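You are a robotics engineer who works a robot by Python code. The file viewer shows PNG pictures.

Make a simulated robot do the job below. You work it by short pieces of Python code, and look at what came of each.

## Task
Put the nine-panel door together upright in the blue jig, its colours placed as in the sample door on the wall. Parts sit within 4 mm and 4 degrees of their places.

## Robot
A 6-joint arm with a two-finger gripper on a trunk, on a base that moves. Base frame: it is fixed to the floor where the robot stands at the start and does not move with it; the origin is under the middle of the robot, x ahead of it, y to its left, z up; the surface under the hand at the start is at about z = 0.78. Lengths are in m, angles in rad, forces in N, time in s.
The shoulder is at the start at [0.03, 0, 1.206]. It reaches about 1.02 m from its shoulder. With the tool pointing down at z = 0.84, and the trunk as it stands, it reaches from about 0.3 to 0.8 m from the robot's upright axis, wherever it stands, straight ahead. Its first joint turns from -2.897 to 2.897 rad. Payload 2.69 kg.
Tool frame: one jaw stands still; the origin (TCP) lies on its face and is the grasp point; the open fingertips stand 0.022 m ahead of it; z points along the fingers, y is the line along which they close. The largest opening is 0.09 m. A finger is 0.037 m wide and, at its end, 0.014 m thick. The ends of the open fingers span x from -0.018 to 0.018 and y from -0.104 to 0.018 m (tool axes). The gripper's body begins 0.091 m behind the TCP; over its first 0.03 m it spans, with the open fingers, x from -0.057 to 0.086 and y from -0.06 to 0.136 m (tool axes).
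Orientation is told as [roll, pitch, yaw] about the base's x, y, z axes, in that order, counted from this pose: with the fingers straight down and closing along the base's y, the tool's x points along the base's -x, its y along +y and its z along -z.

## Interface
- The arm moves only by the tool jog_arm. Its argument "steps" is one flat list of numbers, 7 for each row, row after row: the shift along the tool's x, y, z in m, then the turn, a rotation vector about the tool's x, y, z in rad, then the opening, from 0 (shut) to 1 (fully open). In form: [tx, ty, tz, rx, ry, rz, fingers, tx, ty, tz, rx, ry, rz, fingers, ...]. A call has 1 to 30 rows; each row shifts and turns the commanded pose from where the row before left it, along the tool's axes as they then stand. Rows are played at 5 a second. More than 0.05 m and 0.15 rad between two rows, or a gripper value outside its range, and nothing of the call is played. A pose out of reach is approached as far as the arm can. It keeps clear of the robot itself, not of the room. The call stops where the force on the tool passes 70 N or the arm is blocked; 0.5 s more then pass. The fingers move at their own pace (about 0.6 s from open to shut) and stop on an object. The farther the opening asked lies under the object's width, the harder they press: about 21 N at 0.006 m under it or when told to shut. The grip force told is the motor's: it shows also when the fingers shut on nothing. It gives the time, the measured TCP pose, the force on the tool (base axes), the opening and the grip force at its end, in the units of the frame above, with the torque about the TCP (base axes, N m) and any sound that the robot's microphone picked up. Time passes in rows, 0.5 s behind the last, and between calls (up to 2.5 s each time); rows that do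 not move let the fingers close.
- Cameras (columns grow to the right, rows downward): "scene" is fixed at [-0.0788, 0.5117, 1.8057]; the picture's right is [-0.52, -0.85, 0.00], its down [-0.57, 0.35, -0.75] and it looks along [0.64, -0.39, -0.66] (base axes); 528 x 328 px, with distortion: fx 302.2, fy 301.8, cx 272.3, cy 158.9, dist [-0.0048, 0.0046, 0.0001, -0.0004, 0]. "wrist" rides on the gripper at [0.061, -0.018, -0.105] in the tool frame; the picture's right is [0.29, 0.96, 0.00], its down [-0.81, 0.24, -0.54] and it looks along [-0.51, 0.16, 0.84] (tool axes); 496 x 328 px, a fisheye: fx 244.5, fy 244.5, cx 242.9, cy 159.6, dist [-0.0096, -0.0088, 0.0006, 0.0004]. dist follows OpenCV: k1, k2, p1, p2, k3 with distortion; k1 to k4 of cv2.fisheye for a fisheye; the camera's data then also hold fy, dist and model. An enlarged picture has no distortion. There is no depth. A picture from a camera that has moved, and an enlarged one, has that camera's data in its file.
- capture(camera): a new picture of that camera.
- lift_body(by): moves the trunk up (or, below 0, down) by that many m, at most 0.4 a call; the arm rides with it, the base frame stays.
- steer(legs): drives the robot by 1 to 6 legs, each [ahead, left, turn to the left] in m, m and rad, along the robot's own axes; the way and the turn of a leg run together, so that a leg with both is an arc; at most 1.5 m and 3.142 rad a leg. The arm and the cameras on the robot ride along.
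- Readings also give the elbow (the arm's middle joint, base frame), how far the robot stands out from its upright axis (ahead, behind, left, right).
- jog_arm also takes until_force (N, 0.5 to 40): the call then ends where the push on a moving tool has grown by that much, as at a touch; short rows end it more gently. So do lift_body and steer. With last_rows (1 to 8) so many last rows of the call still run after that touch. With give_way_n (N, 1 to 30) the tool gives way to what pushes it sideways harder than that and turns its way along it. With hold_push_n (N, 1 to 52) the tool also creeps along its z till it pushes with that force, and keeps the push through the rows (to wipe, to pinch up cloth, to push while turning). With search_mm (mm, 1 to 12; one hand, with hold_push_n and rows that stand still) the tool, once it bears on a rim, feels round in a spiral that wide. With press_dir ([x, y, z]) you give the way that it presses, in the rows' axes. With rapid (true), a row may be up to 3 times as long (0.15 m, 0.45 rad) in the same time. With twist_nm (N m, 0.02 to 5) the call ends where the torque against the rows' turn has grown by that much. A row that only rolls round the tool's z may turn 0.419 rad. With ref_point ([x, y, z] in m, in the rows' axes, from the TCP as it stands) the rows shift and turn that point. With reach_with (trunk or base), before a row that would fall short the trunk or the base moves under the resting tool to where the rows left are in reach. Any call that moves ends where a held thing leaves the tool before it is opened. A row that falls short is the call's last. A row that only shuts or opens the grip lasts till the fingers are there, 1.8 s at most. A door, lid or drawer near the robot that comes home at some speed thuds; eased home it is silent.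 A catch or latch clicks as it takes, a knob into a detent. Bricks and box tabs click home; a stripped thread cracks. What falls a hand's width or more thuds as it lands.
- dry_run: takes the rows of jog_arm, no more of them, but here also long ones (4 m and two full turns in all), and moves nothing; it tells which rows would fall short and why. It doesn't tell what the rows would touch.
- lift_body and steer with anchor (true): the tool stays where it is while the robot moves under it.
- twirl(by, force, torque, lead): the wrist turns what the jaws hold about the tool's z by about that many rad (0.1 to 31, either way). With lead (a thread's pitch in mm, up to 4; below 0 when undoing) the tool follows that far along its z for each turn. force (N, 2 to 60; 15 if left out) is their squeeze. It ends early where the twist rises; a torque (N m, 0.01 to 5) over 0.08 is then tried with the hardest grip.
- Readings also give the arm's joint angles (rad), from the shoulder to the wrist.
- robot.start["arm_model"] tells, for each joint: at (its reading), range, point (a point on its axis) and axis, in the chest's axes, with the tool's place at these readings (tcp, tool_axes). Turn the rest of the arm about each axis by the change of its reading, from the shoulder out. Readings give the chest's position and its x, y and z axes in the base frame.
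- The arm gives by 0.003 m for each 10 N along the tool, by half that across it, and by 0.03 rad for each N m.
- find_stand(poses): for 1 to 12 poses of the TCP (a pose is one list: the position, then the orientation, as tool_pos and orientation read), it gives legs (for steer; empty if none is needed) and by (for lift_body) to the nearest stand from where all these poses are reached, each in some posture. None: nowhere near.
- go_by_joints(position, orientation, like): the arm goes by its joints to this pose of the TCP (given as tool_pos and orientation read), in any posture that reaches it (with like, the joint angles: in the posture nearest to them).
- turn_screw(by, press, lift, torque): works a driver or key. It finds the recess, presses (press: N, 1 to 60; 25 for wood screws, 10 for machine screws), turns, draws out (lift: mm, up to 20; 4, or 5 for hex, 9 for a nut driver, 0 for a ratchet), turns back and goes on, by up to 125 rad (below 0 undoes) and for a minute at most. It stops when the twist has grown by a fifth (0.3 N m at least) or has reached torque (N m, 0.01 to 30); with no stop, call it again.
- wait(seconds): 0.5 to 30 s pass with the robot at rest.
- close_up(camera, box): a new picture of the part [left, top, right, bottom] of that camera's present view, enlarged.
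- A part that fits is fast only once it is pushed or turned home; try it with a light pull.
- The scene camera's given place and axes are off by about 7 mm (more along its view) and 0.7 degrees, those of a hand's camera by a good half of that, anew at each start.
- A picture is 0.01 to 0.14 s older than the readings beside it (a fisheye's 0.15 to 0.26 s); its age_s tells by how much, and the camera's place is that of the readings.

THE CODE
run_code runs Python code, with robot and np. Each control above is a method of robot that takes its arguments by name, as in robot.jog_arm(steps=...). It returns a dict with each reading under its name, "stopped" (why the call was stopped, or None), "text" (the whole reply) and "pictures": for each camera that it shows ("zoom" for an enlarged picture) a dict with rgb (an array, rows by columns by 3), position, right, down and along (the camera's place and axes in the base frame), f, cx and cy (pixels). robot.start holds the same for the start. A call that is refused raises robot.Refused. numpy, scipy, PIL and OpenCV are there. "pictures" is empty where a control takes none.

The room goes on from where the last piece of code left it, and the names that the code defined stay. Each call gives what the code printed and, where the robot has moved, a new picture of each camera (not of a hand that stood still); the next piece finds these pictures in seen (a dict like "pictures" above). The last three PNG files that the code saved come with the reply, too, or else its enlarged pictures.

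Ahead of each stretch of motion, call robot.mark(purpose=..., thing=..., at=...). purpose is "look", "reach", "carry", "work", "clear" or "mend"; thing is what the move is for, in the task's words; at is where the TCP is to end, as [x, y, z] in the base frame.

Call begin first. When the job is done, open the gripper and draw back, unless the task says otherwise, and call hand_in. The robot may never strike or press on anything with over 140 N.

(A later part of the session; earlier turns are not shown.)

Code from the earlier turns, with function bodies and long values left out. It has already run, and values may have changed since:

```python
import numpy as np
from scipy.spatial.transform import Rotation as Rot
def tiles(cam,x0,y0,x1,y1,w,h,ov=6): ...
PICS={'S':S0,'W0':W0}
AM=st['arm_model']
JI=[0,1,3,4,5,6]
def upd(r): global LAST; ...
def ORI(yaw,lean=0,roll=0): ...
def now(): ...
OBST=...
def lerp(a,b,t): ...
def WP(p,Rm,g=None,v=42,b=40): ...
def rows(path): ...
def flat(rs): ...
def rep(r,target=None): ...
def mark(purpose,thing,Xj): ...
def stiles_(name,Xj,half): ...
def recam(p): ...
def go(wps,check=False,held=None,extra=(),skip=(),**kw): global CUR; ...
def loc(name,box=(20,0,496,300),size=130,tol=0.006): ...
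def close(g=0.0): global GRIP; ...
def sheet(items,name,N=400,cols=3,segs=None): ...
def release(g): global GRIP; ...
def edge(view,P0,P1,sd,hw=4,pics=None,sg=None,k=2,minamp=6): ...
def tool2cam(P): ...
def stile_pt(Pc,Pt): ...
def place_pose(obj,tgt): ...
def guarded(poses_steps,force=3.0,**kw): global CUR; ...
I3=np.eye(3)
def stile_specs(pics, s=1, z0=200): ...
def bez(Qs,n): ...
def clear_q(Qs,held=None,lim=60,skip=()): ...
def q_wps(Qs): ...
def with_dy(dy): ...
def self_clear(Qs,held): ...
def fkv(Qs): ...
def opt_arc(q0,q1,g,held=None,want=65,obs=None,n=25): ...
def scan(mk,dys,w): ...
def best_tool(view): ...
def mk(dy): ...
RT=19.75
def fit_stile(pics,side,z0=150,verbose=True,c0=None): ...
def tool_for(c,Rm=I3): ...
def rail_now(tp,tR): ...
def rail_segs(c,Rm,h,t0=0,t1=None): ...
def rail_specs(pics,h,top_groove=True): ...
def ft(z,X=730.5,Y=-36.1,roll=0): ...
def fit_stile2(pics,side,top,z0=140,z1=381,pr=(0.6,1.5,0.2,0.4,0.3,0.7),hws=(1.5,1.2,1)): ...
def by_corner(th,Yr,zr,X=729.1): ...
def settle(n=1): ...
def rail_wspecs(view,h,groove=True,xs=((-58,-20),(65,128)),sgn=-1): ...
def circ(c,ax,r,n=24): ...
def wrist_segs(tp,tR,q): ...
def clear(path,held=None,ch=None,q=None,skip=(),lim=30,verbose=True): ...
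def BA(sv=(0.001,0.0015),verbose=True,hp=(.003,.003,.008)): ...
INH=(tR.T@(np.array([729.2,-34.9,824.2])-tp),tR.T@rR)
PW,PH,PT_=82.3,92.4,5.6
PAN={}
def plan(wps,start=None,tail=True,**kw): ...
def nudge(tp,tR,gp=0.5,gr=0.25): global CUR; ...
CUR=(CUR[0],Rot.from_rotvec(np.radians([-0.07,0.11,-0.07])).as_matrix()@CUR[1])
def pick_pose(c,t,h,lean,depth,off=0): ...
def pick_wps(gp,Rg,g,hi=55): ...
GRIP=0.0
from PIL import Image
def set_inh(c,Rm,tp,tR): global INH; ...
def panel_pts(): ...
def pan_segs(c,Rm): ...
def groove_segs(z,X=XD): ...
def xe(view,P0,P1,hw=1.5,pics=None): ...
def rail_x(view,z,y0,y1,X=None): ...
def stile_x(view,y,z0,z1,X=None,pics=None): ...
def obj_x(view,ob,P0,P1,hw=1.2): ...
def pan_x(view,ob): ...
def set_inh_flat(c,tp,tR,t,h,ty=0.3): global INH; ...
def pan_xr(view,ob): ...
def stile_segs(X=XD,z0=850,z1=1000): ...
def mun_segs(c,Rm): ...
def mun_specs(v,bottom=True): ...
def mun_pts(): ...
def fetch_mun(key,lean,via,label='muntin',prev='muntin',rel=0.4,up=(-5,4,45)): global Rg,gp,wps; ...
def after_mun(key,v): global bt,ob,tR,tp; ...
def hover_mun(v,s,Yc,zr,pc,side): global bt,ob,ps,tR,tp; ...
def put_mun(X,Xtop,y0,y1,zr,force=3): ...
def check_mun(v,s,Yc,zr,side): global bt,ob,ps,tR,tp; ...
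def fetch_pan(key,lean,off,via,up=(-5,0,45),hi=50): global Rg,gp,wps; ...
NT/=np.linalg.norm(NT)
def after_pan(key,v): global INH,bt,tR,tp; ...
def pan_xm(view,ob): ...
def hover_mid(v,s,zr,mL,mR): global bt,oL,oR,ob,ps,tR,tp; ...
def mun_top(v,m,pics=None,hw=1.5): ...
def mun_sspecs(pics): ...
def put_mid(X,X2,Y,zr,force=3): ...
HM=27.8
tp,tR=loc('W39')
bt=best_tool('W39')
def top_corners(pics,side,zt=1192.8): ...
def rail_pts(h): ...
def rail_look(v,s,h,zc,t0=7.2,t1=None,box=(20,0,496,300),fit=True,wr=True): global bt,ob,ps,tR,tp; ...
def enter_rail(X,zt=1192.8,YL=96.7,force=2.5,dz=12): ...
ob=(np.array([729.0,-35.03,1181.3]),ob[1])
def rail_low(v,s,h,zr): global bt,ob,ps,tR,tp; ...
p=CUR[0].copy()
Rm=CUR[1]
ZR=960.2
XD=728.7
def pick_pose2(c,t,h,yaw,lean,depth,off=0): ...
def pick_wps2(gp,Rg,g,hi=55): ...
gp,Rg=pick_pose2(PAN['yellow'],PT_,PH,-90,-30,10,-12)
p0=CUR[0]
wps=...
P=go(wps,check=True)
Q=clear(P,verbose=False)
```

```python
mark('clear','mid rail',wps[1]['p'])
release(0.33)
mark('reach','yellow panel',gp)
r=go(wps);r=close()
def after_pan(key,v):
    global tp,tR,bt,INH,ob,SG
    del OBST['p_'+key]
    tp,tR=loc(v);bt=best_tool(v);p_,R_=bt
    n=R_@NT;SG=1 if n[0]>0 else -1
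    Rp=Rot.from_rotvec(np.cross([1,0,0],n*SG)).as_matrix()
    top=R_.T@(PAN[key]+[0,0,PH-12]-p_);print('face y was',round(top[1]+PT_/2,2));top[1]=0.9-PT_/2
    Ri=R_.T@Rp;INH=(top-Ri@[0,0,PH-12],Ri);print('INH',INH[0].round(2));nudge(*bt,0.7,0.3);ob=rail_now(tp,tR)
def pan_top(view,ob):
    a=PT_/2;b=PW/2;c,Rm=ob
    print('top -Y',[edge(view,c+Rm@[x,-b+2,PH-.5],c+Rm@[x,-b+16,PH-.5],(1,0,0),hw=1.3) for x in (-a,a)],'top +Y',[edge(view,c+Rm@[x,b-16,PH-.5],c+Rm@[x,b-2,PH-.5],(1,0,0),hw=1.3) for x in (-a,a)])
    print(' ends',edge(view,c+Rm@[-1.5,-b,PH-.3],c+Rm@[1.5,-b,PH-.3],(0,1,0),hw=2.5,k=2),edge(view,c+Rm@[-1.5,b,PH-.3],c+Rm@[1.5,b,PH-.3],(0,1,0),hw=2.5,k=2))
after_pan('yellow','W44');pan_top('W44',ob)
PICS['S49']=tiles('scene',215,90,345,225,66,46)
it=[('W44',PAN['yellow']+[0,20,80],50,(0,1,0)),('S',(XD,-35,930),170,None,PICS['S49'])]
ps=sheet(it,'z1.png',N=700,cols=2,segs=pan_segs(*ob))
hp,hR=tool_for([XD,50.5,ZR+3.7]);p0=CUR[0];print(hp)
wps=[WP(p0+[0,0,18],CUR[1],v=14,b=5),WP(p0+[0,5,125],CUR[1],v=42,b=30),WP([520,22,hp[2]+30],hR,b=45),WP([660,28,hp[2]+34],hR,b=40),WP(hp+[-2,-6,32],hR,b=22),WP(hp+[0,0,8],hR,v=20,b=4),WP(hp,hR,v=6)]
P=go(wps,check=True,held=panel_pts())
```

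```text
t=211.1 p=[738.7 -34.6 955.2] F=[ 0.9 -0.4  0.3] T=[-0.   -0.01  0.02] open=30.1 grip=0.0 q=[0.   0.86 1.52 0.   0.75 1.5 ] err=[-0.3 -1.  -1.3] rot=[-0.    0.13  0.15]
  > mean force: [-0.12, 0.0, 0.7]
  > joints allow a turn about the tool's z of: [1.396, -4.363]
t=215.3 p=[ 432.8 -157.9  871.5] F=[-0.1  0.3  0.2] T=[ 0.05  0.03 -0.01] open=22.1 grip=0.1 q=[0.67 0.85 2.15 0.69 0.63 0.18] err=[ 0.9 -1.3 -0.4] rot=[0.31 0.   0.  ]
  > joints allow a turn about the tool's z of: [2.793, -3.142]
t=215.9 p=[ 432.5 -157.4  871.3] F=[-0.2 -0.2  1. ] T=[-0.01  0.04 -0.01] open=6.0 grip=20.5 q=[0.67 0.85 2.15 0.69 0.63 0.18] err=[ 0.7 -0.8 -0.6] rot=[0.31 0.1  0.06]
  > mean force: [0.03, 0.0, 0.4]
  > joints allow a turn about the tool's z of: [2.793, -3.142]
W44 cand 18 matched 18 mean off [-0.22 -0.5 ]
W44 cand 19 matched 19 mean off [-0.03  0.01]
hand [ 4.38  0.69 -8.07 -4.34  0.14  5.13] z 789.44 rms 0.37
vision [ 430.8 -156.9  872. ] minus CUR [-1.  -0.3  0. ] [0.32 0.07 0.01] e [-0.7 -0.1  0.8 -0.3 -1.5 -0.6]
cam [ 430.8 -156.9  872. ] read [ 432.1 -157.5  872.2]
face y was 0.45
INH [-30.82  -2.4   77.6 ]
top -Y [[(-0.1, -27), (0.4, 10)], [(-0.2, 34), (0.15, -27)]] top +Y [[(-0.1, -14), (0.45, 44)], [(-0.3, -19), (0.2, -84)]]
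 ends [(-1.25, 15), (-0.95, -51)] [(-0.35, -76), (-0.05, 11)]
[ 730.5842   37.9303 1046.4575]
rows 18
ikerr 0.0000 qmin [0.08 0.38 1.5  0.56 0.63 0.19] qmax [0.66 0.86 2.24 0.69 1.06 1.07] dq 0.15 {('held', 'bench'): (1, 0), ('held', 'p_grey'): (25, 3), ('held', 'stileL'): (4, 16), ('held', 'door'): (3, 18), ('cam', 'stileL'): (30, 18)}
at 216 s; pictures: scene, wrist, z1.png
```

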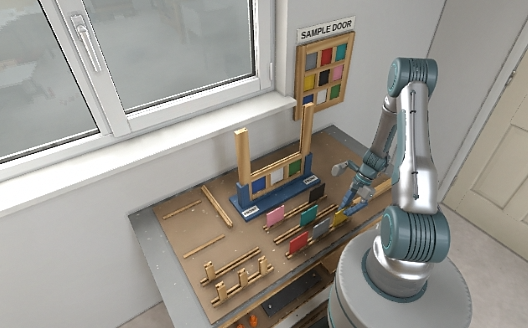

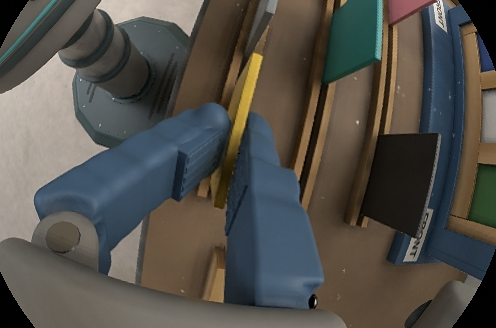

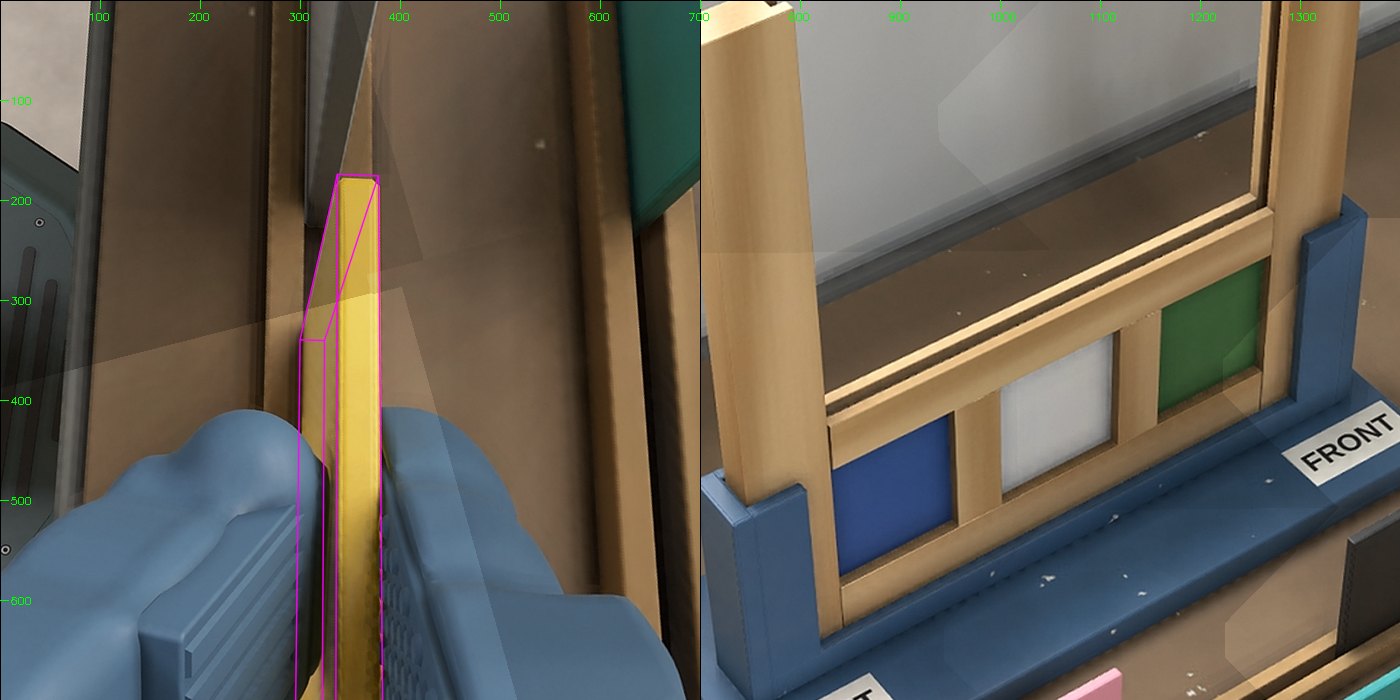

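```python
mark('carry','yellow panel',hp+[0,10,-11])
r=go(wps)
def stile_segs(X=XD,z0=850,z1=1000): return [((X+x,y,z0),(X+x,y,z1)) for x in (-RT/2,-3.65,3.65,RT/2) for y in (96.1,-166.5)]
def hover_side(v,s,side,zr):
    """side +1 left, -1 right"""
    global tp,tR,bt,ob,ps
    tp,tR=loc(v);bt=best_tool(v);ob=rail_now(tp,tR);print('panel',ob[0].round(2),np.degrees(Rot.from_matrix(ob[1]).as_rotvec()).round(2))
    ys=96.1 if side>0 else -166.5;Yc=ob[0][1]
    pan_top(v,ob)
    for d0,d1 in ((45,70),(70,100),(100,130)): rail_x(v,zr,round(Yc-side*d0),round(Yc-side*d1))
    stile_x(v,ys,zr+98,zr+120);stile_x(v,ys,zr+120,zr+145)
    stiles_(s,(729,Yc,zr+40),60);up=(0,side,0)
    it=[(v,(XD,ys-side*7,zr+3),25,up),(v,(XD,ys-side*3,zr+100),25,up),('S',(XD,Yc,zr+40),65,None,PICS[s])]
    ps=sheet(it,'z1.png',N=500);ps=sheet(it,'z2.png',N=500,segs=pan_segs(*ob)+groove_segs(zr,XD)+stile_segs(XD,zr,zr+130))
hover_side('W45','S50',1,ZR)
```

```text
t=220.5 p=[ 729.8   38.4 1046.4] F=[ 0.4 -0.6  0.2] T=[0.01 0.02 0.01] open=6.0 grip=19.9 q=[0.08 0.77 1.52 0.63 1.02 1.04] err=[-0.8  0.5 -0.1] rot=[ 0.05 -0.28 -0.02]
  > joints allow a turn about the tool's z of: [1.92, -4.014]
W45 cand 19 matched 18 mean off [-0.5   0.85]
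W45 cand 18 matched 18 mean off [-0.02  0.03]
hand [ 4.34  0.66 -8.05 -4.4   0.2   5.06] z 789.42 rms 0.37
vision [ 729.9   38.9 1047.1] minus CUR [-0.7  1.   0.7] [-0.02 -0.28  0.15] e [-1.2 -0.2 -0.6 -0.8 -2.4 -1.3]
cam [ 729.9   38.9 1047.1] read [ 729.4   38.3 1047.3]
panel [728.36  51.48 964.55] [-0.02 -0.28  0.15]
top -Y [[(-0.05, -13), (0.35, 13)], [(-0.5, -13), (0.0, 22)]] top +Y [[(0.3, 40), (0.8, -24)], [(0.15, -115), (0.5, 14)]]
 ends [(-1.25, 20), (-1.0, -41)] [(-0.75, -46), (-0.4, -75)]
rail 6 -19 [(-1.15, 38), (-0.4, -41), (-0.55, 27), (-0.4, -14)]
rail -19 -49 [(-1.2, 45), (-0.45, -42), (-0.55, 62), (-0.5, -87)]
rail -49 -79 [(-0.35, 32), (-0.5, -40), (-0.6, 61), (-0.5, -89)]
stile 96.1 1058.2 1080.2 [(-0.2, -32), (-0.55, -87), (-0.85, 15), (-1.3, 51)]
stile 96.1 1080.2 1105.2 [(-0.3, -28), (-0.55, -101), (-0.9, 17), (-1.35, 54)]
at 221 s; pictures: scene, wrist, z1.png, z2.png
```

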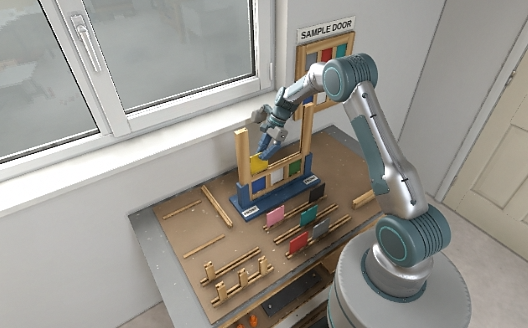

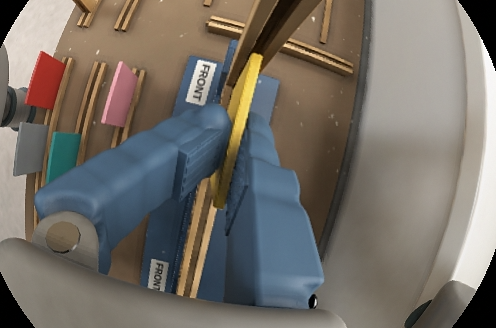

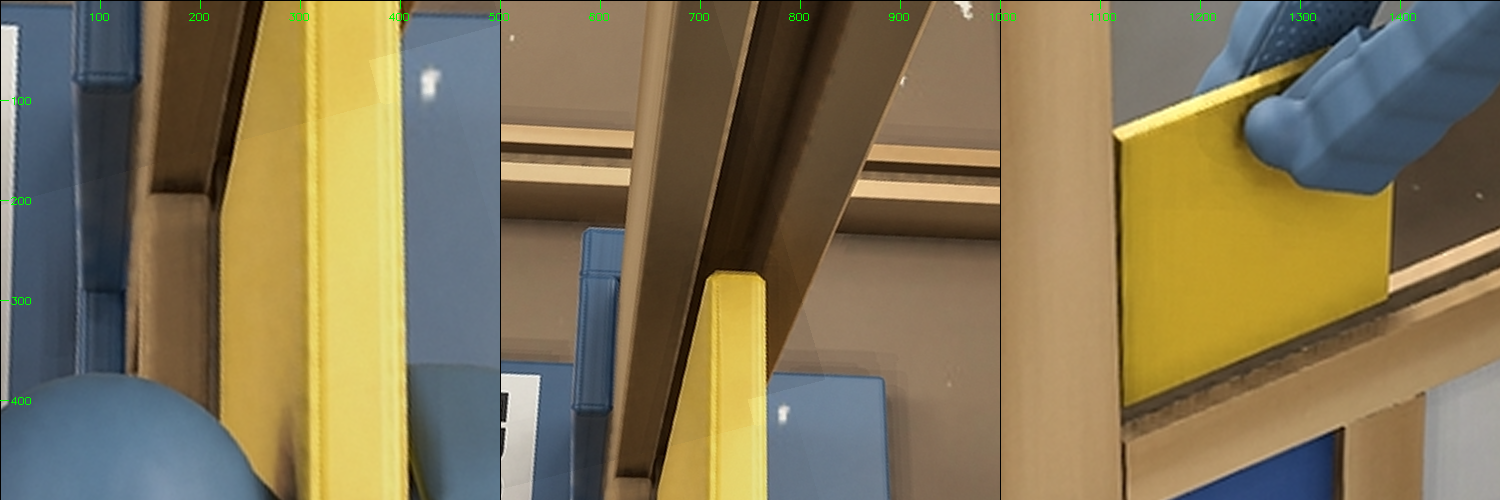

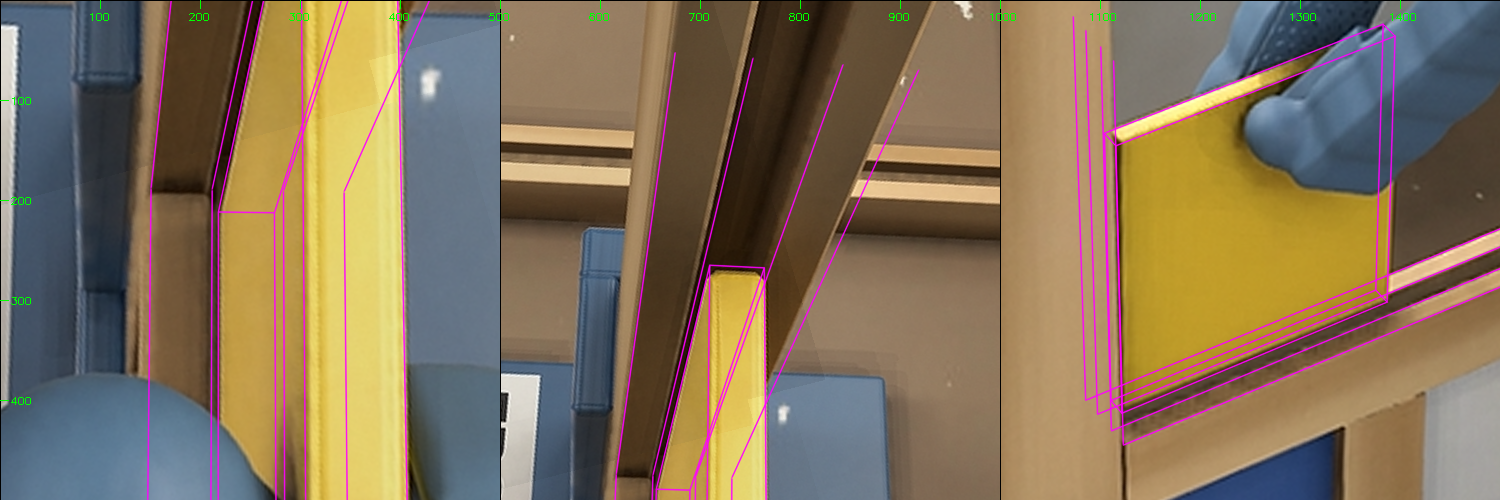

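```python
def put_side(dx,dy,dz,name,force=3):
    p=CUR[0].copy();Rm=CUR[1]
    mark('carry',name,p+[dx,dy,-dz])
    return guarded([(p+[dx,0,-2],Rm,2),(p+[dx,0,-7],Rm,2),(p+[dx,0,-dz+1.6],Rm,3),(p+[dx,dy,-dz+1.4],Rm,2),(p+[dx,dy,-dz-0.8],Rm,1.1)],force=force)
def check_side(v,s,side,zr):
    global tp,tR,bt,ob,ps
    tp,tR=loc(v);bt=best_tool(v);ob=rail_now(*bt);print('panel',ob[0].round(2),np.degrees(Rot.from_matrix(ob[1]).as_rotvec()).round(2))
    ys=96.1 if side>0 else -166.5;Yc=ob[0][1];stiles_(s,(729,Yc,zr+40),60);up=(0,side,0)
    it=[(v,(XD,ys-side*7,zr+3),25,up),(v,(XD,ys,zr+85),25,up),('S',(XD,Yc,zr+40),65,None,PICS[s])]
    ps=sheet(it,'z1.png',N=500)
r=put_side(-0.15,10.4,11.4,'yellow panel')
check_side('W46','S51',1,ZR)
```

```text
t=223.6 p=[ 730.4   45.5 1035.8] F=[ 1.7  0.3 -1.1] T=[-0.02  0.02 -0.04] open=6.0 grip=20.4 q=[0.07 0.78 1.54 0.64 1.   1.03] err=[-0.   0.5 -0.7] rot=[ 0.05 -0.23 -0.05]
  STOPPED: stopped in row 13: the force on the tool changed by as much as was asked; the commanded pose now lies on the row's line, as far along as the tool got
  > joints allow a turn about the tool's z of: [1.92, -4.014]
  > stopped in row 13: the force on the tool changed by as much as was asked; the commanded pose now lies on the row's line, as far along as the tool got
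W46 cand 17 matched 17 mean off [ 0.21 -0.93]
W46 cand 17 matched 17 mean off [-0.01  0.01]
hand [ 4.32  0.57 -7.96 -4.43  0.23  5.05] z 789.28 rms 0.37
vision [ 729.4   47.4 1036.6] minus CUR [-1.   2.4  0.1] [-0.03 -0.26  0.06] e [-0.7  0.2  0.4  0.9 -1.  -1.1]
cam [ 729.4   47.4 1036.6] read [ 730.    45.4 1036.7]
panel [728.19  59.01 954.1 ] [ 0.01 -0.25  0.01]
at 224 s; pictures: scene, wrist, z1.png
```

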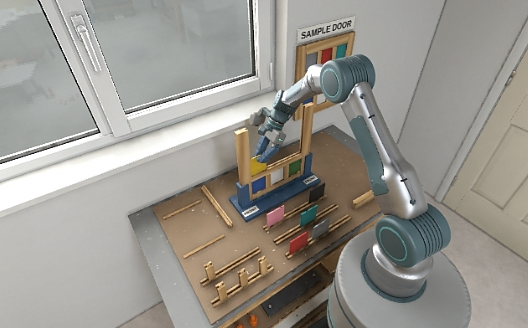

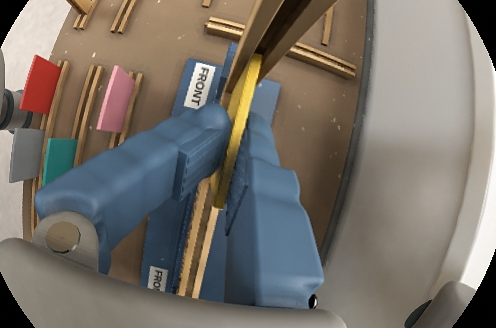

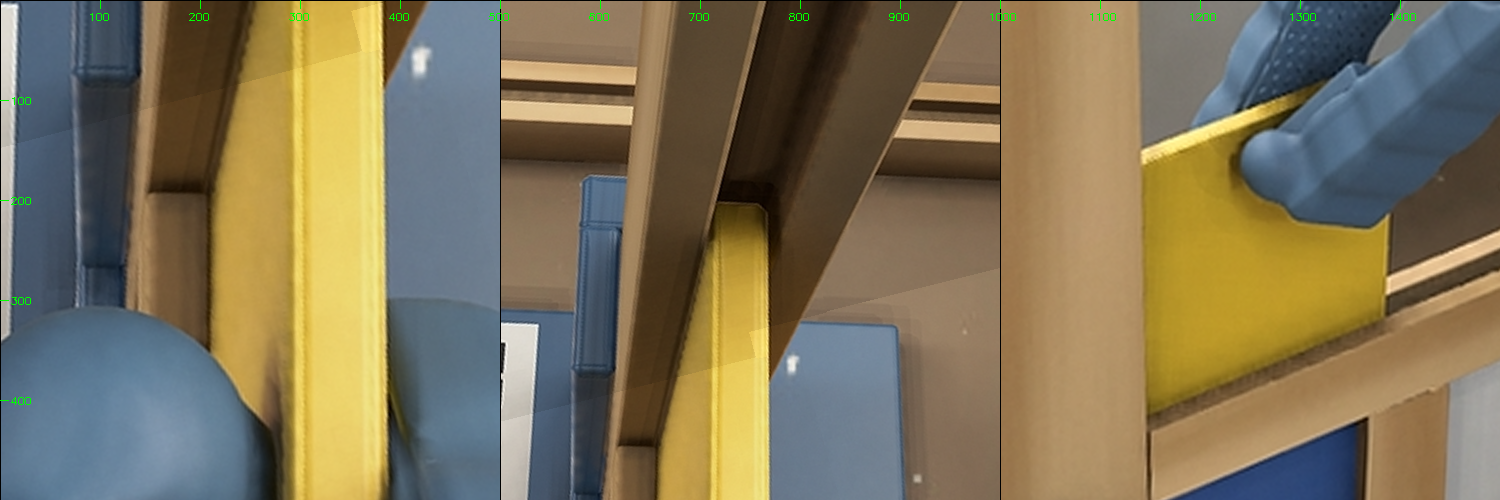

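```python
def pan_scene(pics,c,side,z0=12,z1=60):
    """Y of the free vertical edge (front corner) as the scene camera sees it"""
    y=-side*PW/2
    return edge('S',c+[-PT_/2,y,z0],c+[-PT_/2,y,z1],(0,1,0),hw=4,pics=pics,k=3)
print(pan_scene(PICS['S51'],np.array([729.0,59,953]),1))
print('blue ref',pan_scene(PICS['S30'],np.array([729.0,61,844.7]),1),pan_scene(PICS['S29'],np.array([729.0,61,844.7]),1))
ob=rail_now(tp,tR);pan_top('W46',ob);print(ob[0])
print('rail end/stile corner',edge('W46',(XD-9,96.1,ZR),(XD-4.5,96.1,ZR),(0,1,0),hw=3,k=2), edge('W45',(XD-9,96.1,ZR),(XD-4.5,96.1,ZR),(0,1,0),hw=3,k=2))
Image.fromarray(seen['scene']['rgb'][:10,:10]).save('z1.png')
```

```text
[(-1.45, -7), (-0.05, 19), (1.25, -8)]
blue ref [] [(-0.35, -28)]
top -Y [[(-0.15, -14), (0.3, 13)], [(-0.55, -14), (-0.1, 23)]] top +Y [[(0.3, 34), (0.8, -22)], [(-0.3, -13), (0.2, -98)]]
 ends [(-0.9, -46), (-0.4, -8)] [(-0.3, -37), (2.1, 9)]
[727.8982  59.9611 954.0699]
rail end/stile corner [(-0.6, -29), (0.7, 7)] [(-0.6, -40), (0.9, 6)]
at 224 s; pictures: z1.png
```

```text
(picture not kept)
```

```python
p=CUR[0].copy();Rm=CUR[1]
r=guarded([(p+[0.3,2.2,0],Rm,1.2),(p+[0.3,2.2,-1.4],Rm,1.5)],force=4)
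stiles_('S52',(729,60,ZR+40),60);print(pan_scene(PICS['S52'],np.array([729.0,61,953]),1))
ps=sheet([('S',(XD,60,ZR+40),65,None,PICS['S52'])],'z1.png',N=500,cols=1)
OBST['row']=((726,19,ZR-7),(733,103,ZR+85.5))
gp,Rg=pick_pose2(PAN['pink'],PT_,PH,90,-30,10,12);p0=CUR[0]
wps=[WP(p0+[2,-1,4],CUR[1],v=12,b=2),WP(p0+[4,-20,44],CUR[1],v=30,b=18),WP([630,0,1085],ORI(-90,-22),b=40),WP([530,-5,1050],ORI(-55,-8),b=60),WP([505,30,1000],ORI(20,-8),b=60),WP([550,80,960],ORI(75,-24),b=40)]+pick_wps2(gp,Rg,0.24,hi=45)
P=go(wps,check=True,w=0.146)
Q=clear(P,verbose=False)
for x,q in zip(P,Q): print(x[0].round(0),round(x[2],2),q.round(2))
```

```text
t=224.5 p=[ 730.4   48.2 1036. ] F=[ 0.5 -2.1  0.5] T=[-0.05 -0.02 -0.03] open=6.0 grip=20.2 q=[0.06 0.78 1.54 0.64 0.99 1.04] err=[-0.4  1.   0.9] rot=[-0.23 -0.24  0.07]
  > joints allow a turn about the tool's z of: [1.92, -4.014]
[(0.75, 22), (1.85, -7)]
rows 31
ikerr 0.0000 qmin [-0.47  0.39  1.49 -0.78  0.62 -0.54] qmax [0.11 0.92 2.19 0.64 1.07 1.07] dq 0.14 {('cam', 'stileL'): (20, 0), ('fing', 'row'): (-3, 0), ('fing', 'p_pink'): (-1, 31)}
[ 731.   47. 1035.] 0.0 [0.07 0.79 1.52 0.64 1.   1.04]
[ 733.   43. 1046.] 0.0 [0.07 0.78 1.51 0.63 1.02 1.05]
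[ 733.   31. 1071.] 0.0 [0.09 0.75 1.49 0.6  1.07 1.07]
[ 700.   18. 1081.] 0.0 [0.11 0.66 1.61 0.56 1.03 1.07]
[ 661.    8. 1083.] 0.0 [0.11 0.57 1.75 0.52 0.97 1.06]
[ 621.    0. 1081.] 0.0 [0.11 0.5  1.87 0.45 0.91 1.02]
[ 597.   -2. 1074.] 0.0 [0.1  0.46 1.94 0.39 0.87 0.94]
[ 576.   -3. 1066.] 0.0 [0.08 0.44 2.   0.32 0.83 0.87]
[ 554.   -4. 1058.] 0.0 [0.06 0.41 2.07 0.25 0.78 0.8 ]
[ 538.   -3. 1051.] 0.0 [0.03 0.39 2.12 0.19 0.74 0.73]
[ 528.   -1. 1045.] 0.0 [0.01 0.39 2.15 0.15 0.71 0.63]
[ 525.    2. 1040.] 0.0 [-0.    0.4   2.15  0.13  0.71  0.53]
[ 522.    6. 1034.] 0.0 [-0.02  0.41  2.16  0.11  0.7   0.42]
[ 519.   10. 1029.] 0.0 [-0.04  0.42  2.16  0.08  0.69  0.31]
[ 517.   14. 1023.] 0.0 [-0.06  0.43  2.17  0.06  0.68  0.21]
[ 514.   18. 1018.] 0.0 [-0.08  0.44  2.17  0.03  0.67  0.11]
[ 511.   21. 1012.] 0.0 [-0.1   0.45  2.18  0.    0.65  0.01]
[ 509.   25. 1007.] 0.0 [-0.12  0.45  2.19 -0.03  0.63 -0.09]
[ 508.   30. 1001.] 0.0 [-0.14  0.47  2.19 -0.06  0.62 -0.17]
[510.  36. 996.] 0.0 [-0.18  0.49  2.18 -0.12  0.63 -0.23]
[516.  42. 990.] 0.0 [-0.22  0.52  2.14 -0.18  0.66 -0.28]
[523.  50. 984.] 0.0 [-0.26  0.56  2.11 -0.24  0.69 -0.32]
[529.  57. 979.] 0.0 [-0.29  0.59  2.08 -0.3   0.71 -0.37]
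[535.  64. 973.] 0.0 [-0.33  0.62  2.05 -0.36  0.73 -0.42]
[542.  71. 967.] 0.0 [-0.37  0.65  2.03 -0.42  0.75 -0.48]
[549.  78. 960.] 0.01 [-0.4   0.68  2.   -0.49  0.77 -0.52]
[558.  83. 944.] 0.09 [-0.44  0.73  1.98 -0.58  0.76 -0.54]
[568.  86. 922.] 0.2 [-0.47  0.8   1.96 -0.7   0.75 -0.52]
[572.  88. 896.] 0.24 [-0.47  0.86  1.93 -0.76  0.73 -0.49]
[574.  88. 878.] 0.24 [-0.47  0.9   1.91 -0.78  0.71 -0.46]
[576.  88. 872.] 0.24 [-0.47  0.92  1.9  -0.78  0.71 -0.46]
[576.  88. 872.] 0.24 [-0.47  0.92  1.9  -0.78  0.71 -0.46]
at 225 s; pictures: scene, wrist, z1.png
```

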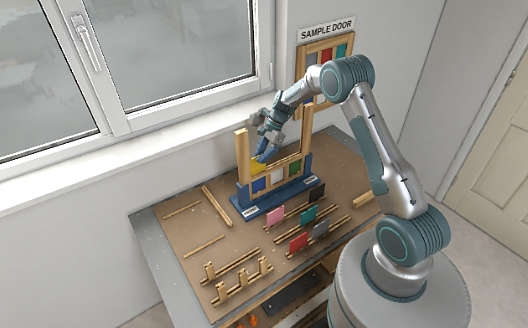

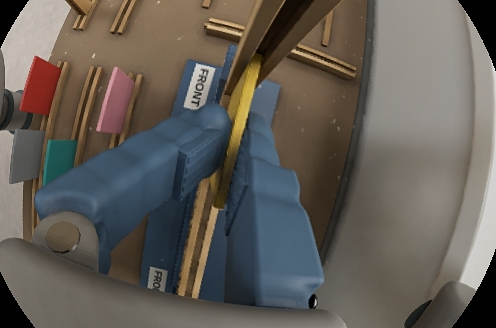

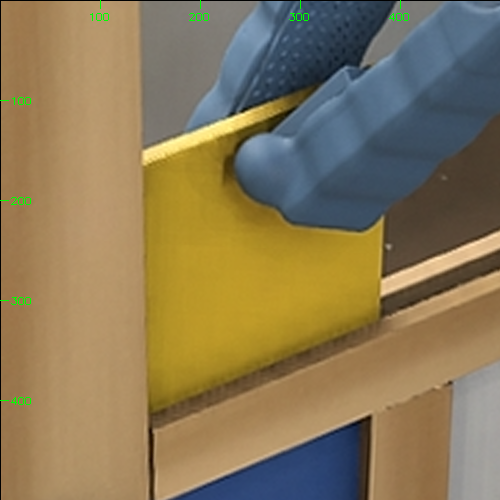

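```python
wps=[WP(p0+[2,-1,4],CUR[1],v=14,b=2),WP(p0+[4,-20,44],CUR[1],v=32,b=18),WP([630,0,1085],ORI(-86,-20),v=45,b=40),WP([530,-5,1050],ORI(-50,-8),b=60),WP([505,30,1000],ORI(20,-8),b=60),WP([550,80,960],ORI(73,-23),b=40)]+pick_wps2(gp,Rg,0.24,hi=45)
P=go(wps,check=True,w=0.149);mx=max(Rot.from_matrix(a[1].T@b[1]).magnitude() for a,b in zip(P,P[1:]));print(mx)
assert len(P)<=31 and mx<0.1495
mark('clear','yellow panel',wps[1]['p'])
release(0.24)
mark('reach','pink panel',gp)
r=go(wps,w=0.149);r=close()
after_pan('pink','W47');pan_top('W47',ob)
stiles_('S53',(729,60,ZR+40),60);print(pan_scene(PICS['S53'],np.array([729.0,61,953]),1))
it=[('W47',PAN['pink']+[0,-20,80],50,(0,-1,0)),('S',(XD,60,ZR+40),65,None,PICS['S53'])]
ps=sheet(it,'z1.png',N=600,cols=2,segs=pan_segs(*ob))
hp,hR=tool_for([XD,-121.2,ZR+3.7]);p0=CUR[0];print(hp)
wps=[WP(p0+[0,0,18],CUR[1],v=14,b=5),WP(p0+[-3,-5,115],CUR[1],v=42,b=30),WP([600,-85,hp[2]+30],hR,b=50),WP(hp+[-3,6,34],hR,b=22),WP(hp+[0,0,8],hR,v=20,b=4),WP(hp,hR,v=6)]
P=go(wps,check=True,held=panel_pts())
```

```text
rows 30
ikerr 0.0000 qmin [-0.47  0.39  1.49 -0.78  0.62 -0.54] qmax [0.1  0.92 2.19 0.64 1.07 1.07] dq 0.14 {('cam', 'stileL'): (20, 0), ('fing', 'row'): (-3, 0), ('fing', 'p_pink'): (-1, 30)}
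0.14414914479386182
t=225.2 p=[ 730.6   51.6 1035. ] F=[ 0.2  0.1 -0.8] T=[-0.02  0.01  0.04] open=22.1 grip=0.0 q=[0.06 0.78 1.53 0.64 0.99 1.04] err=[-0.2  4.4 -0.1] rot=[-0.24 -0.14  0.12]
  > mean force: [0.54, -0.58, 0.05]
  > joints allow a turn about the tool's z of: [1.92, -4.014]
t=232.1 p=[576.5  90.8 871.1] F=[ 0.  -0.9  0.4] T=[-0.   -0.02  0.04] open=22.1 grip=0.0 q=[-0.48  0.92  1.91 -0.79  0.71 -0.45] err=[ 0.2  3.2 -0.9] rot=[-0.25 -0.    0.31]
  > joints allow a turn about the tool's z of: [3.491, -2.443]
t=232.7 p=[577.   90.6 870.7] F=[-0.1 -0.6 -0.1] T=[0.   0.03 0.02] open=6.1 grip=20.1 q=[-0.48  0.92  1.9  -0.78  0.71 -0.46] err=[ 0.7  3.1 -1.3] rot=[-0.37  0.1   0.2 ]
  > mean force: [-0.01, 0.09, 0.03]
  > joints allow a turn about the tool's z of: [3.491, -2.443]
W47 cand 14 matched 12 mean off [-1.13 -1.33]
W47 cand 13 matched 12 mean off [-0.  0.]
hand [ 4.3   0.61 -8.   -4.43  0.17  5.08] z 789.34 rms 0.37
vision [576.6  90.7 871.6] minus CUR [ 0.3  3.1 -0.4] [-0.34  0.02  0.23] e [ 1.   1.1 -0.2  0.  -0.5 -0.9]
cam [576.6  90.7 871.6] read [577.3  90.7 871.6]
face y was 0.78
INH [-28.36  -2.4   78.41]
top -Y [[(0.1, 87), (0.65, 39)], [(0.0, -20), (0.95, -9)]] top +Y [[(-0.05, -14), (0.35, 31)], [(-0.7, 18), (-0.3, -23)]]
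 ends [(0.35, 36), (0.95, 8)] [(0.15, 30), (0.5, -43)]
[(-3.6, -6), (-2.25, 17), (-1.0, -9)]
[ 726.8129 -106.0564 1045.9052]
rows 15
ikerr 0.0000 qmin [-0.47  0.51  1.54 -0.78  0.71 -1.17] qmax [-0.07  0.92  2.   -0.64  1.   -0.47] dq 0.15 {('held', 'bench'): (1, 0), ('held', 'stileR'): (4, 13), ('held', 'door'): (3, 15)}
at 233 s; pictures: scene, wrist, z1.png
```

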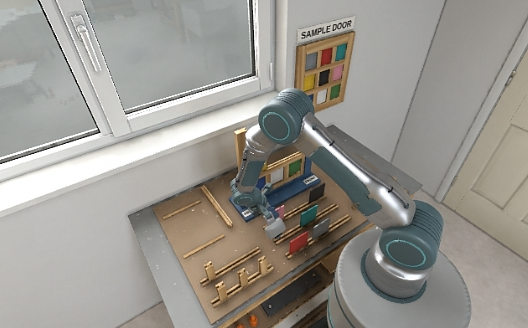

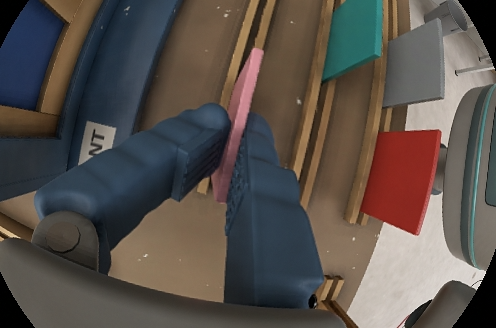

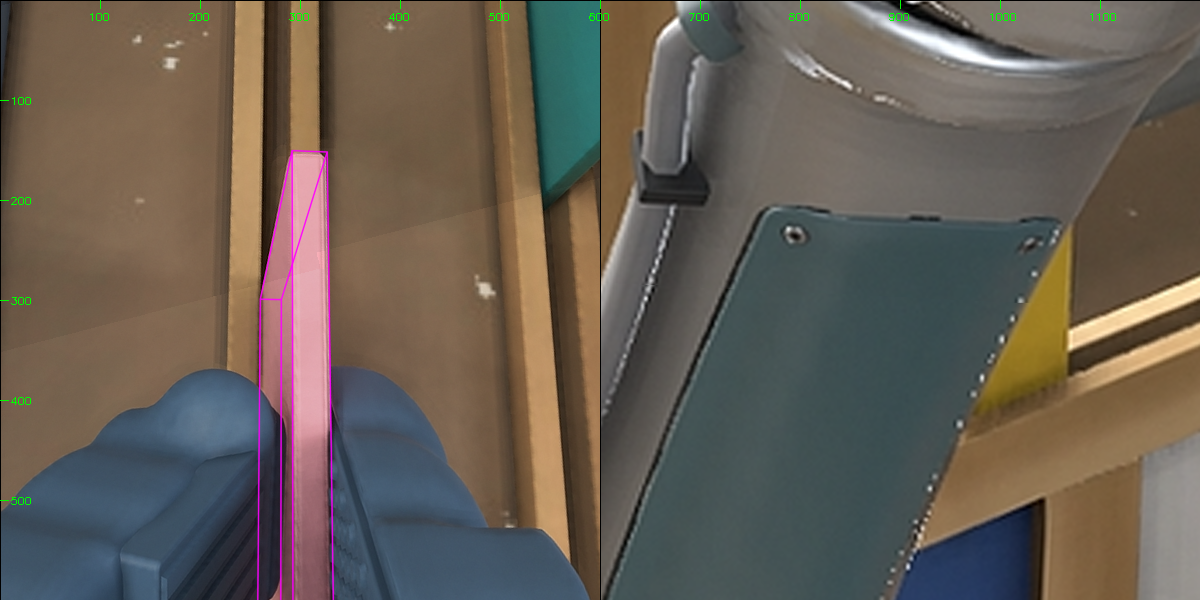

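```python
for nm in ('S43','S49','S50','S51','S52','S53'):
    pc=PICS[nm]
    print(nm,'stile',[edge('S',(719.3,96.1,z0),(719.3,96.1,z0+25),(0,1,0),hw=5,pics=pc,k=2,minamp=12) for z0 in (880,965,1010)])
    if nm>='S50': print('    panel',[edge('S',(726.2,19.85,z0),(726.2,19.85,z0+18),(0,1,0),hw=5 if nm>'S50' else 14,pics=pc,k=1,minamp=8) for z0 in (966,984,1002)])
ps=sheet([('S',(XD,60,ZR+40),65,None,PICS[n_]) for n_ in ('S51','S52','S53')],'z1.png',N=500,segs=pan_segs(np.array([729.0,61,953]),I3)+stile_segs(729.2,900,1080))
```

```text
S43 stile [[(-0.7, -13), (0.4, 56)], [(0.4, 44)], [(0.4, 57)]]
S49 stile [[(-0.7, -13), (0.45, 57)], [(0.45, 21)], [(0.4, 61)]]
S50 stile [[(-0.9, -18), (0.3, 61)], [(-0.9, -35), (0.45, 62)], [(-1.25, -61), (0.35, 75)]]
    panel [[(-10.45, 15)], [(-10.65, 53)], [(-10.85, 13)]]
S51 stile [[(0.15, 48)], [(0.1, 31)], [(0.15, 22)]]
    panel [[(-2.0, 16)], [(-2.05, 36)], []]
S52 stile [[(-0.9, -13), (0.4, 48)], [(0.55, 28)], [(0.7, 21)]]
    panel [[(0.75, 23)], [(0.65, 37)], []]
S53 stile [[], [], []]
    panel [[(-1.7, -13)], [(-2.15, 38)], []]
at 233 s; pictures: z1.png
```

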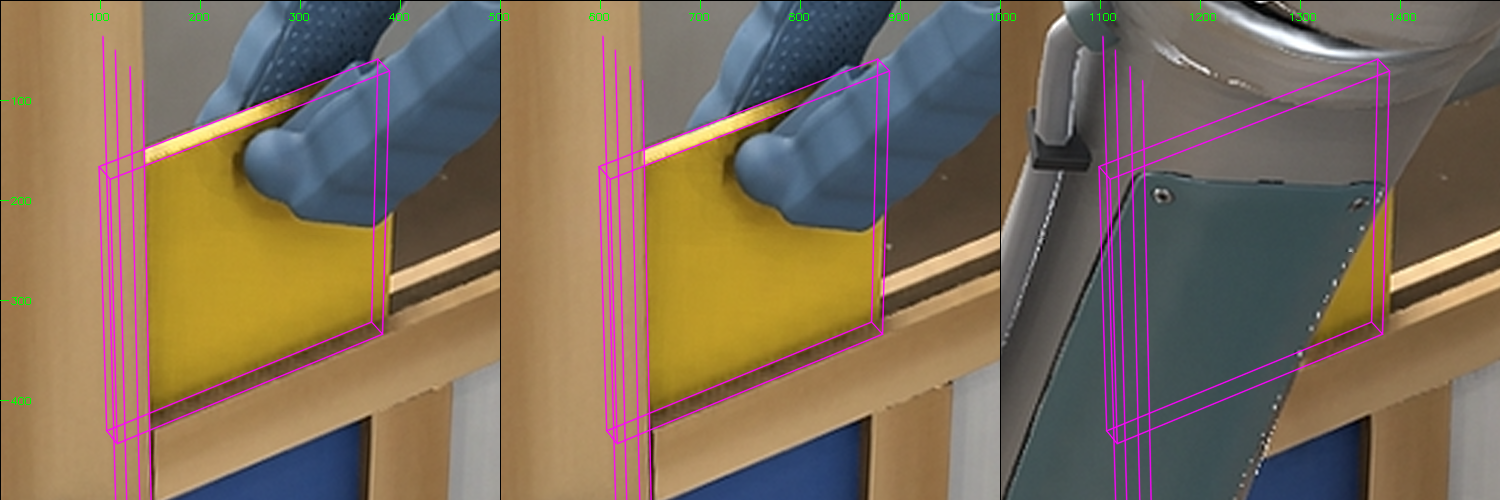

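```python
mark('carry','pink panel',hp+[0,-10,-11])
r=go(wps)
hover_side('W48','S54',-1,ZR)
stiles_('S55',(729,60,ZR+40),60);print('yellow',[edge('S',(726.2,19.85,z0),(726.2,19.85,z0+18),(0,1,0),hw=5,pics=PICS['S55'],k=1,minamp=8) for z0 in (966,984,1002,1020)])
```

```text
t=236.4 p=[ 727.8 -106.5 1045.3] F=[ 0.3 -0.5 -0.6] T=[ 0.03 -0.01  0.01] open=6.1 grip=20.0 q=[-0.07  0.75  1.55 -0.66  0.96 -1.14] err=[ 1.  -0.5 -0.6] rot=[ 0.16  0.04 -0.14]
  > joints allow a turn about the tool's z of: [4.014, -1.745]
W48 cand 22 matched 20 mean off [-0.91 -0.61]
W48 cand 21 matched 20 mean off [0.02 0.01]
hand [ 4.29  0.63 -8.02 -4.41  0.2   5.08] z 789.38 rms 0.37
vision [ 727.  -106.2 1046.3] minus CUR [ 0.2 -0.1  0.3] [ 0.07  0.09 -0.18] e [ 0.7 -0.1 -0.8  0.3 -0.1 -1.2]
cam [ 727.  -106.2 1046.3] read [ 728.1 -106.5 1046.2]
panel [ 728.67 -121.21  964.22] [ 0.07  0.09 -0.18]
top -Y [[(0.0, 84), (0.55, 36)], [(0.0, -12), (0.85, -18)]] top +Y [[(0.2, -22), (0.55, 39)], [(-0.5, 18), (-0.1, -26)]]
 ends [(0.05, 39), (0.4, 68)] [(0.15, 34), (0.5, -74)]
rail -76 -51 [(-0.05, 14), (0.0, -28), (-0.25, 89), (0.1, -31)]
rail -51 -21 [(0.05, 50), (0.05, -58), (-0.15, 80), (0.35, -33)]
rail -21 9 [(0.05, 50), (0.1, -58), (-0.15, 82), (0.15, -32)]
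stile -166.5 1058.2 1080.2 [(0.35, 28), (0.25, -19), (-0.15, 80), (1.85, 22)]
stile -166.5 1080.2 1105.2 [(0.35, 28), (0.25, -24), (-0.15, 86), (1.9, 23)]
yellow [[(-2.2, 18)], [(-2.1, 64)], [(-2.1, 69)], [(-2.2, 72)]]
at 236 s; pictures: scene, wrist, z1.png, z2.png
```

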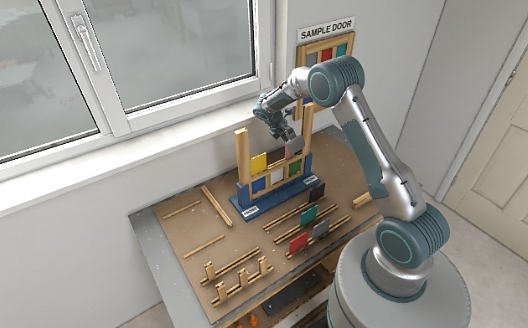

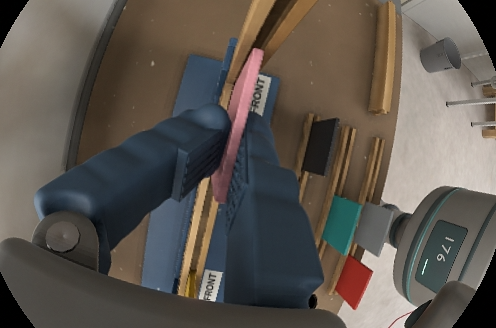

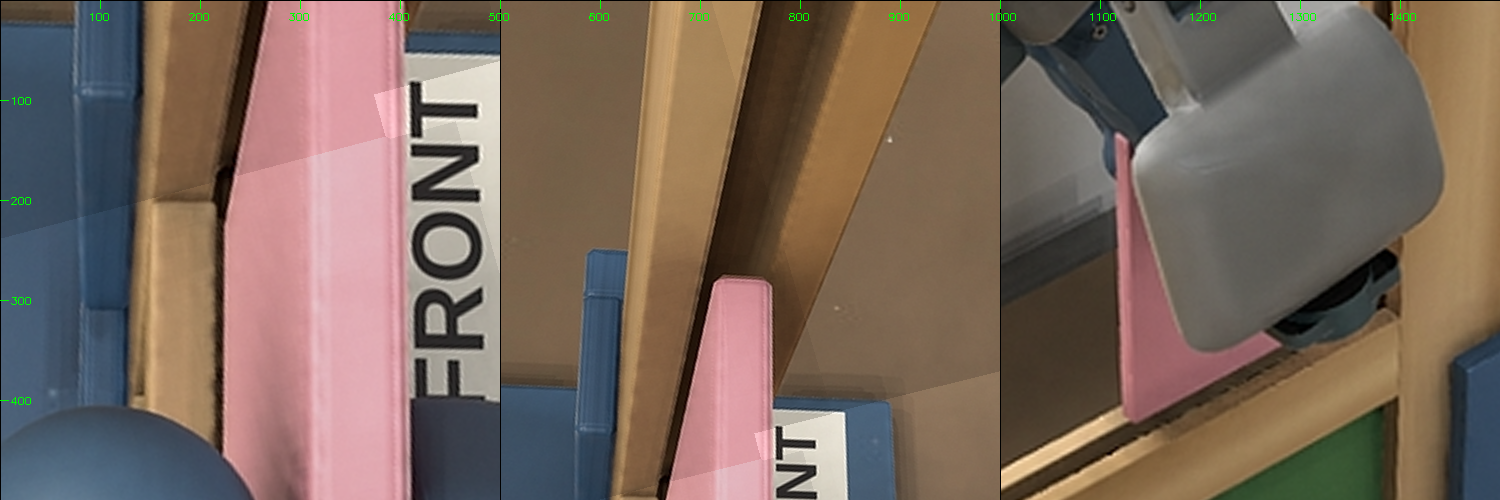

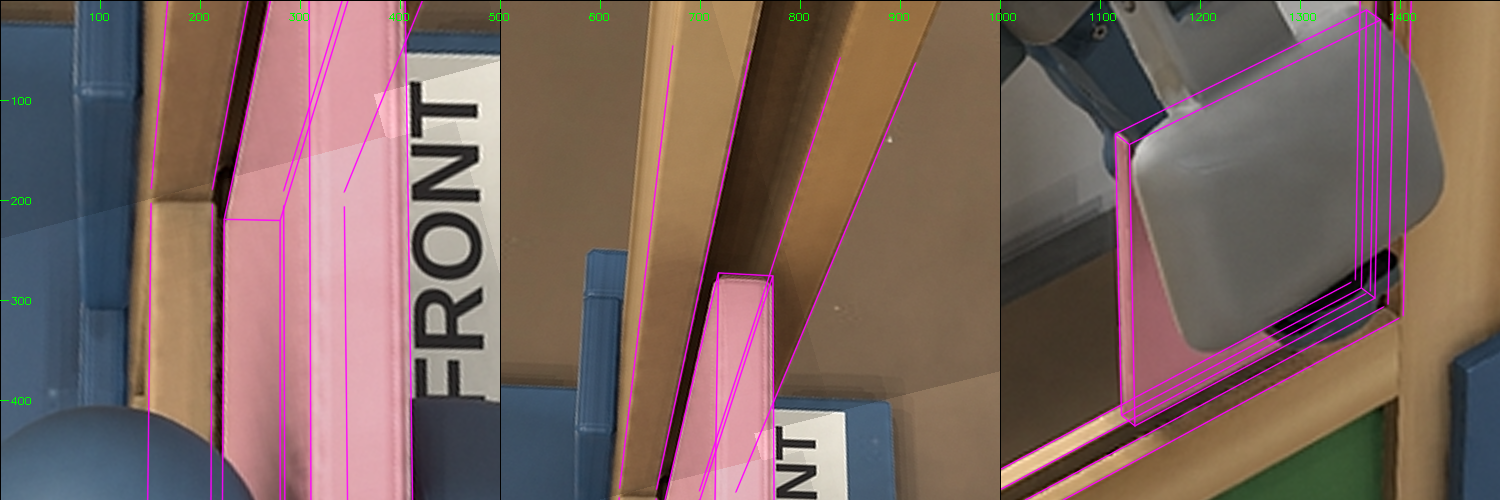

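```python
import re
def guarded(poses_steps,force=3.0,**kw):
    global CUR
    path=[(CUR[0],CUR[1],GRIP)]
    for p,Rm,stp in poses_steps:
        a=path[-1];b=(np.array(p,float),Rm,GRIP);n=max(1,int(np.ceil(max(np.linalg.norm(b[0]-a[0])/stp,Rot.from_matrix(a[1].T@Rm).magnitude()/0.1)-0.1)))
        path+=[lerp(a,b,(k+1)/n) for k in range(n)]
    assert len(path)<=31,len(path)
    p0=now()[0];r=upd(robot.jog_arm(steps=flat(rows(path)),until_force=force,**kw))
    if r.get('stopped'):
        X=CUR[0]+now()[0]-p0;k=int(re.search(r'row (\d+)',r['stopped']).group(1));a,b=path[k-1],path[k];d=b[0]-a[0]
        t_=np.clip((X-a[0])@d/max(d@d,1e-9),0,1);CUR=lerp(a,b,t_)[:2];print('row',k,'of',len(path)-1,'t',round(t_,2))
    else: CUR=path[-1][:2]
    rep(r,CUR);return r
r=put_side(0,-10.3,11.0,'pink panel',force=3.5)
check_side('W49','S56',-1,ZR)
```

```text
t=239.3 p=[ 725.6 -115.7 1035.1] F=[0.5 0.8 2.5] T=[ 0.03 -0.04 -0.01] open=6.1 grip=20.5 q=[-0.06  0.77  1.56 -0.67  0.94 -1.13] err=[-1.2  0.6  1. ] rot=[ 0.04  0.09 -0.23]
  > joints allow a turn about the tool's z of: [4.014, -1.745]
W49 cand 19 matched 17 mean off [0.6  0.82]
W49 cand 18 matched 17 mean off [0.   0.01]
hand [ 4.29  0.64 -8.03 -4.38  0.2   5.07] z 789.4 rms 0.37
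vision [ 726.5 -115.8 1035.4] minus CUR [-0.3  0.6  1.3] [ 0.02  0.04 -0.21] e [ 0.1 -0.1 -0.3 -1.2  1.3 -0.3]
cam [ 726.5 -115.8 1035.4] read [ 726.  -115.7 1036. ]
panel [ 727.98 -130.82  953.7 ] [ 0.03  0.06 -0.22]
at 239 s; pictures: scene, wrist, z1.png
```

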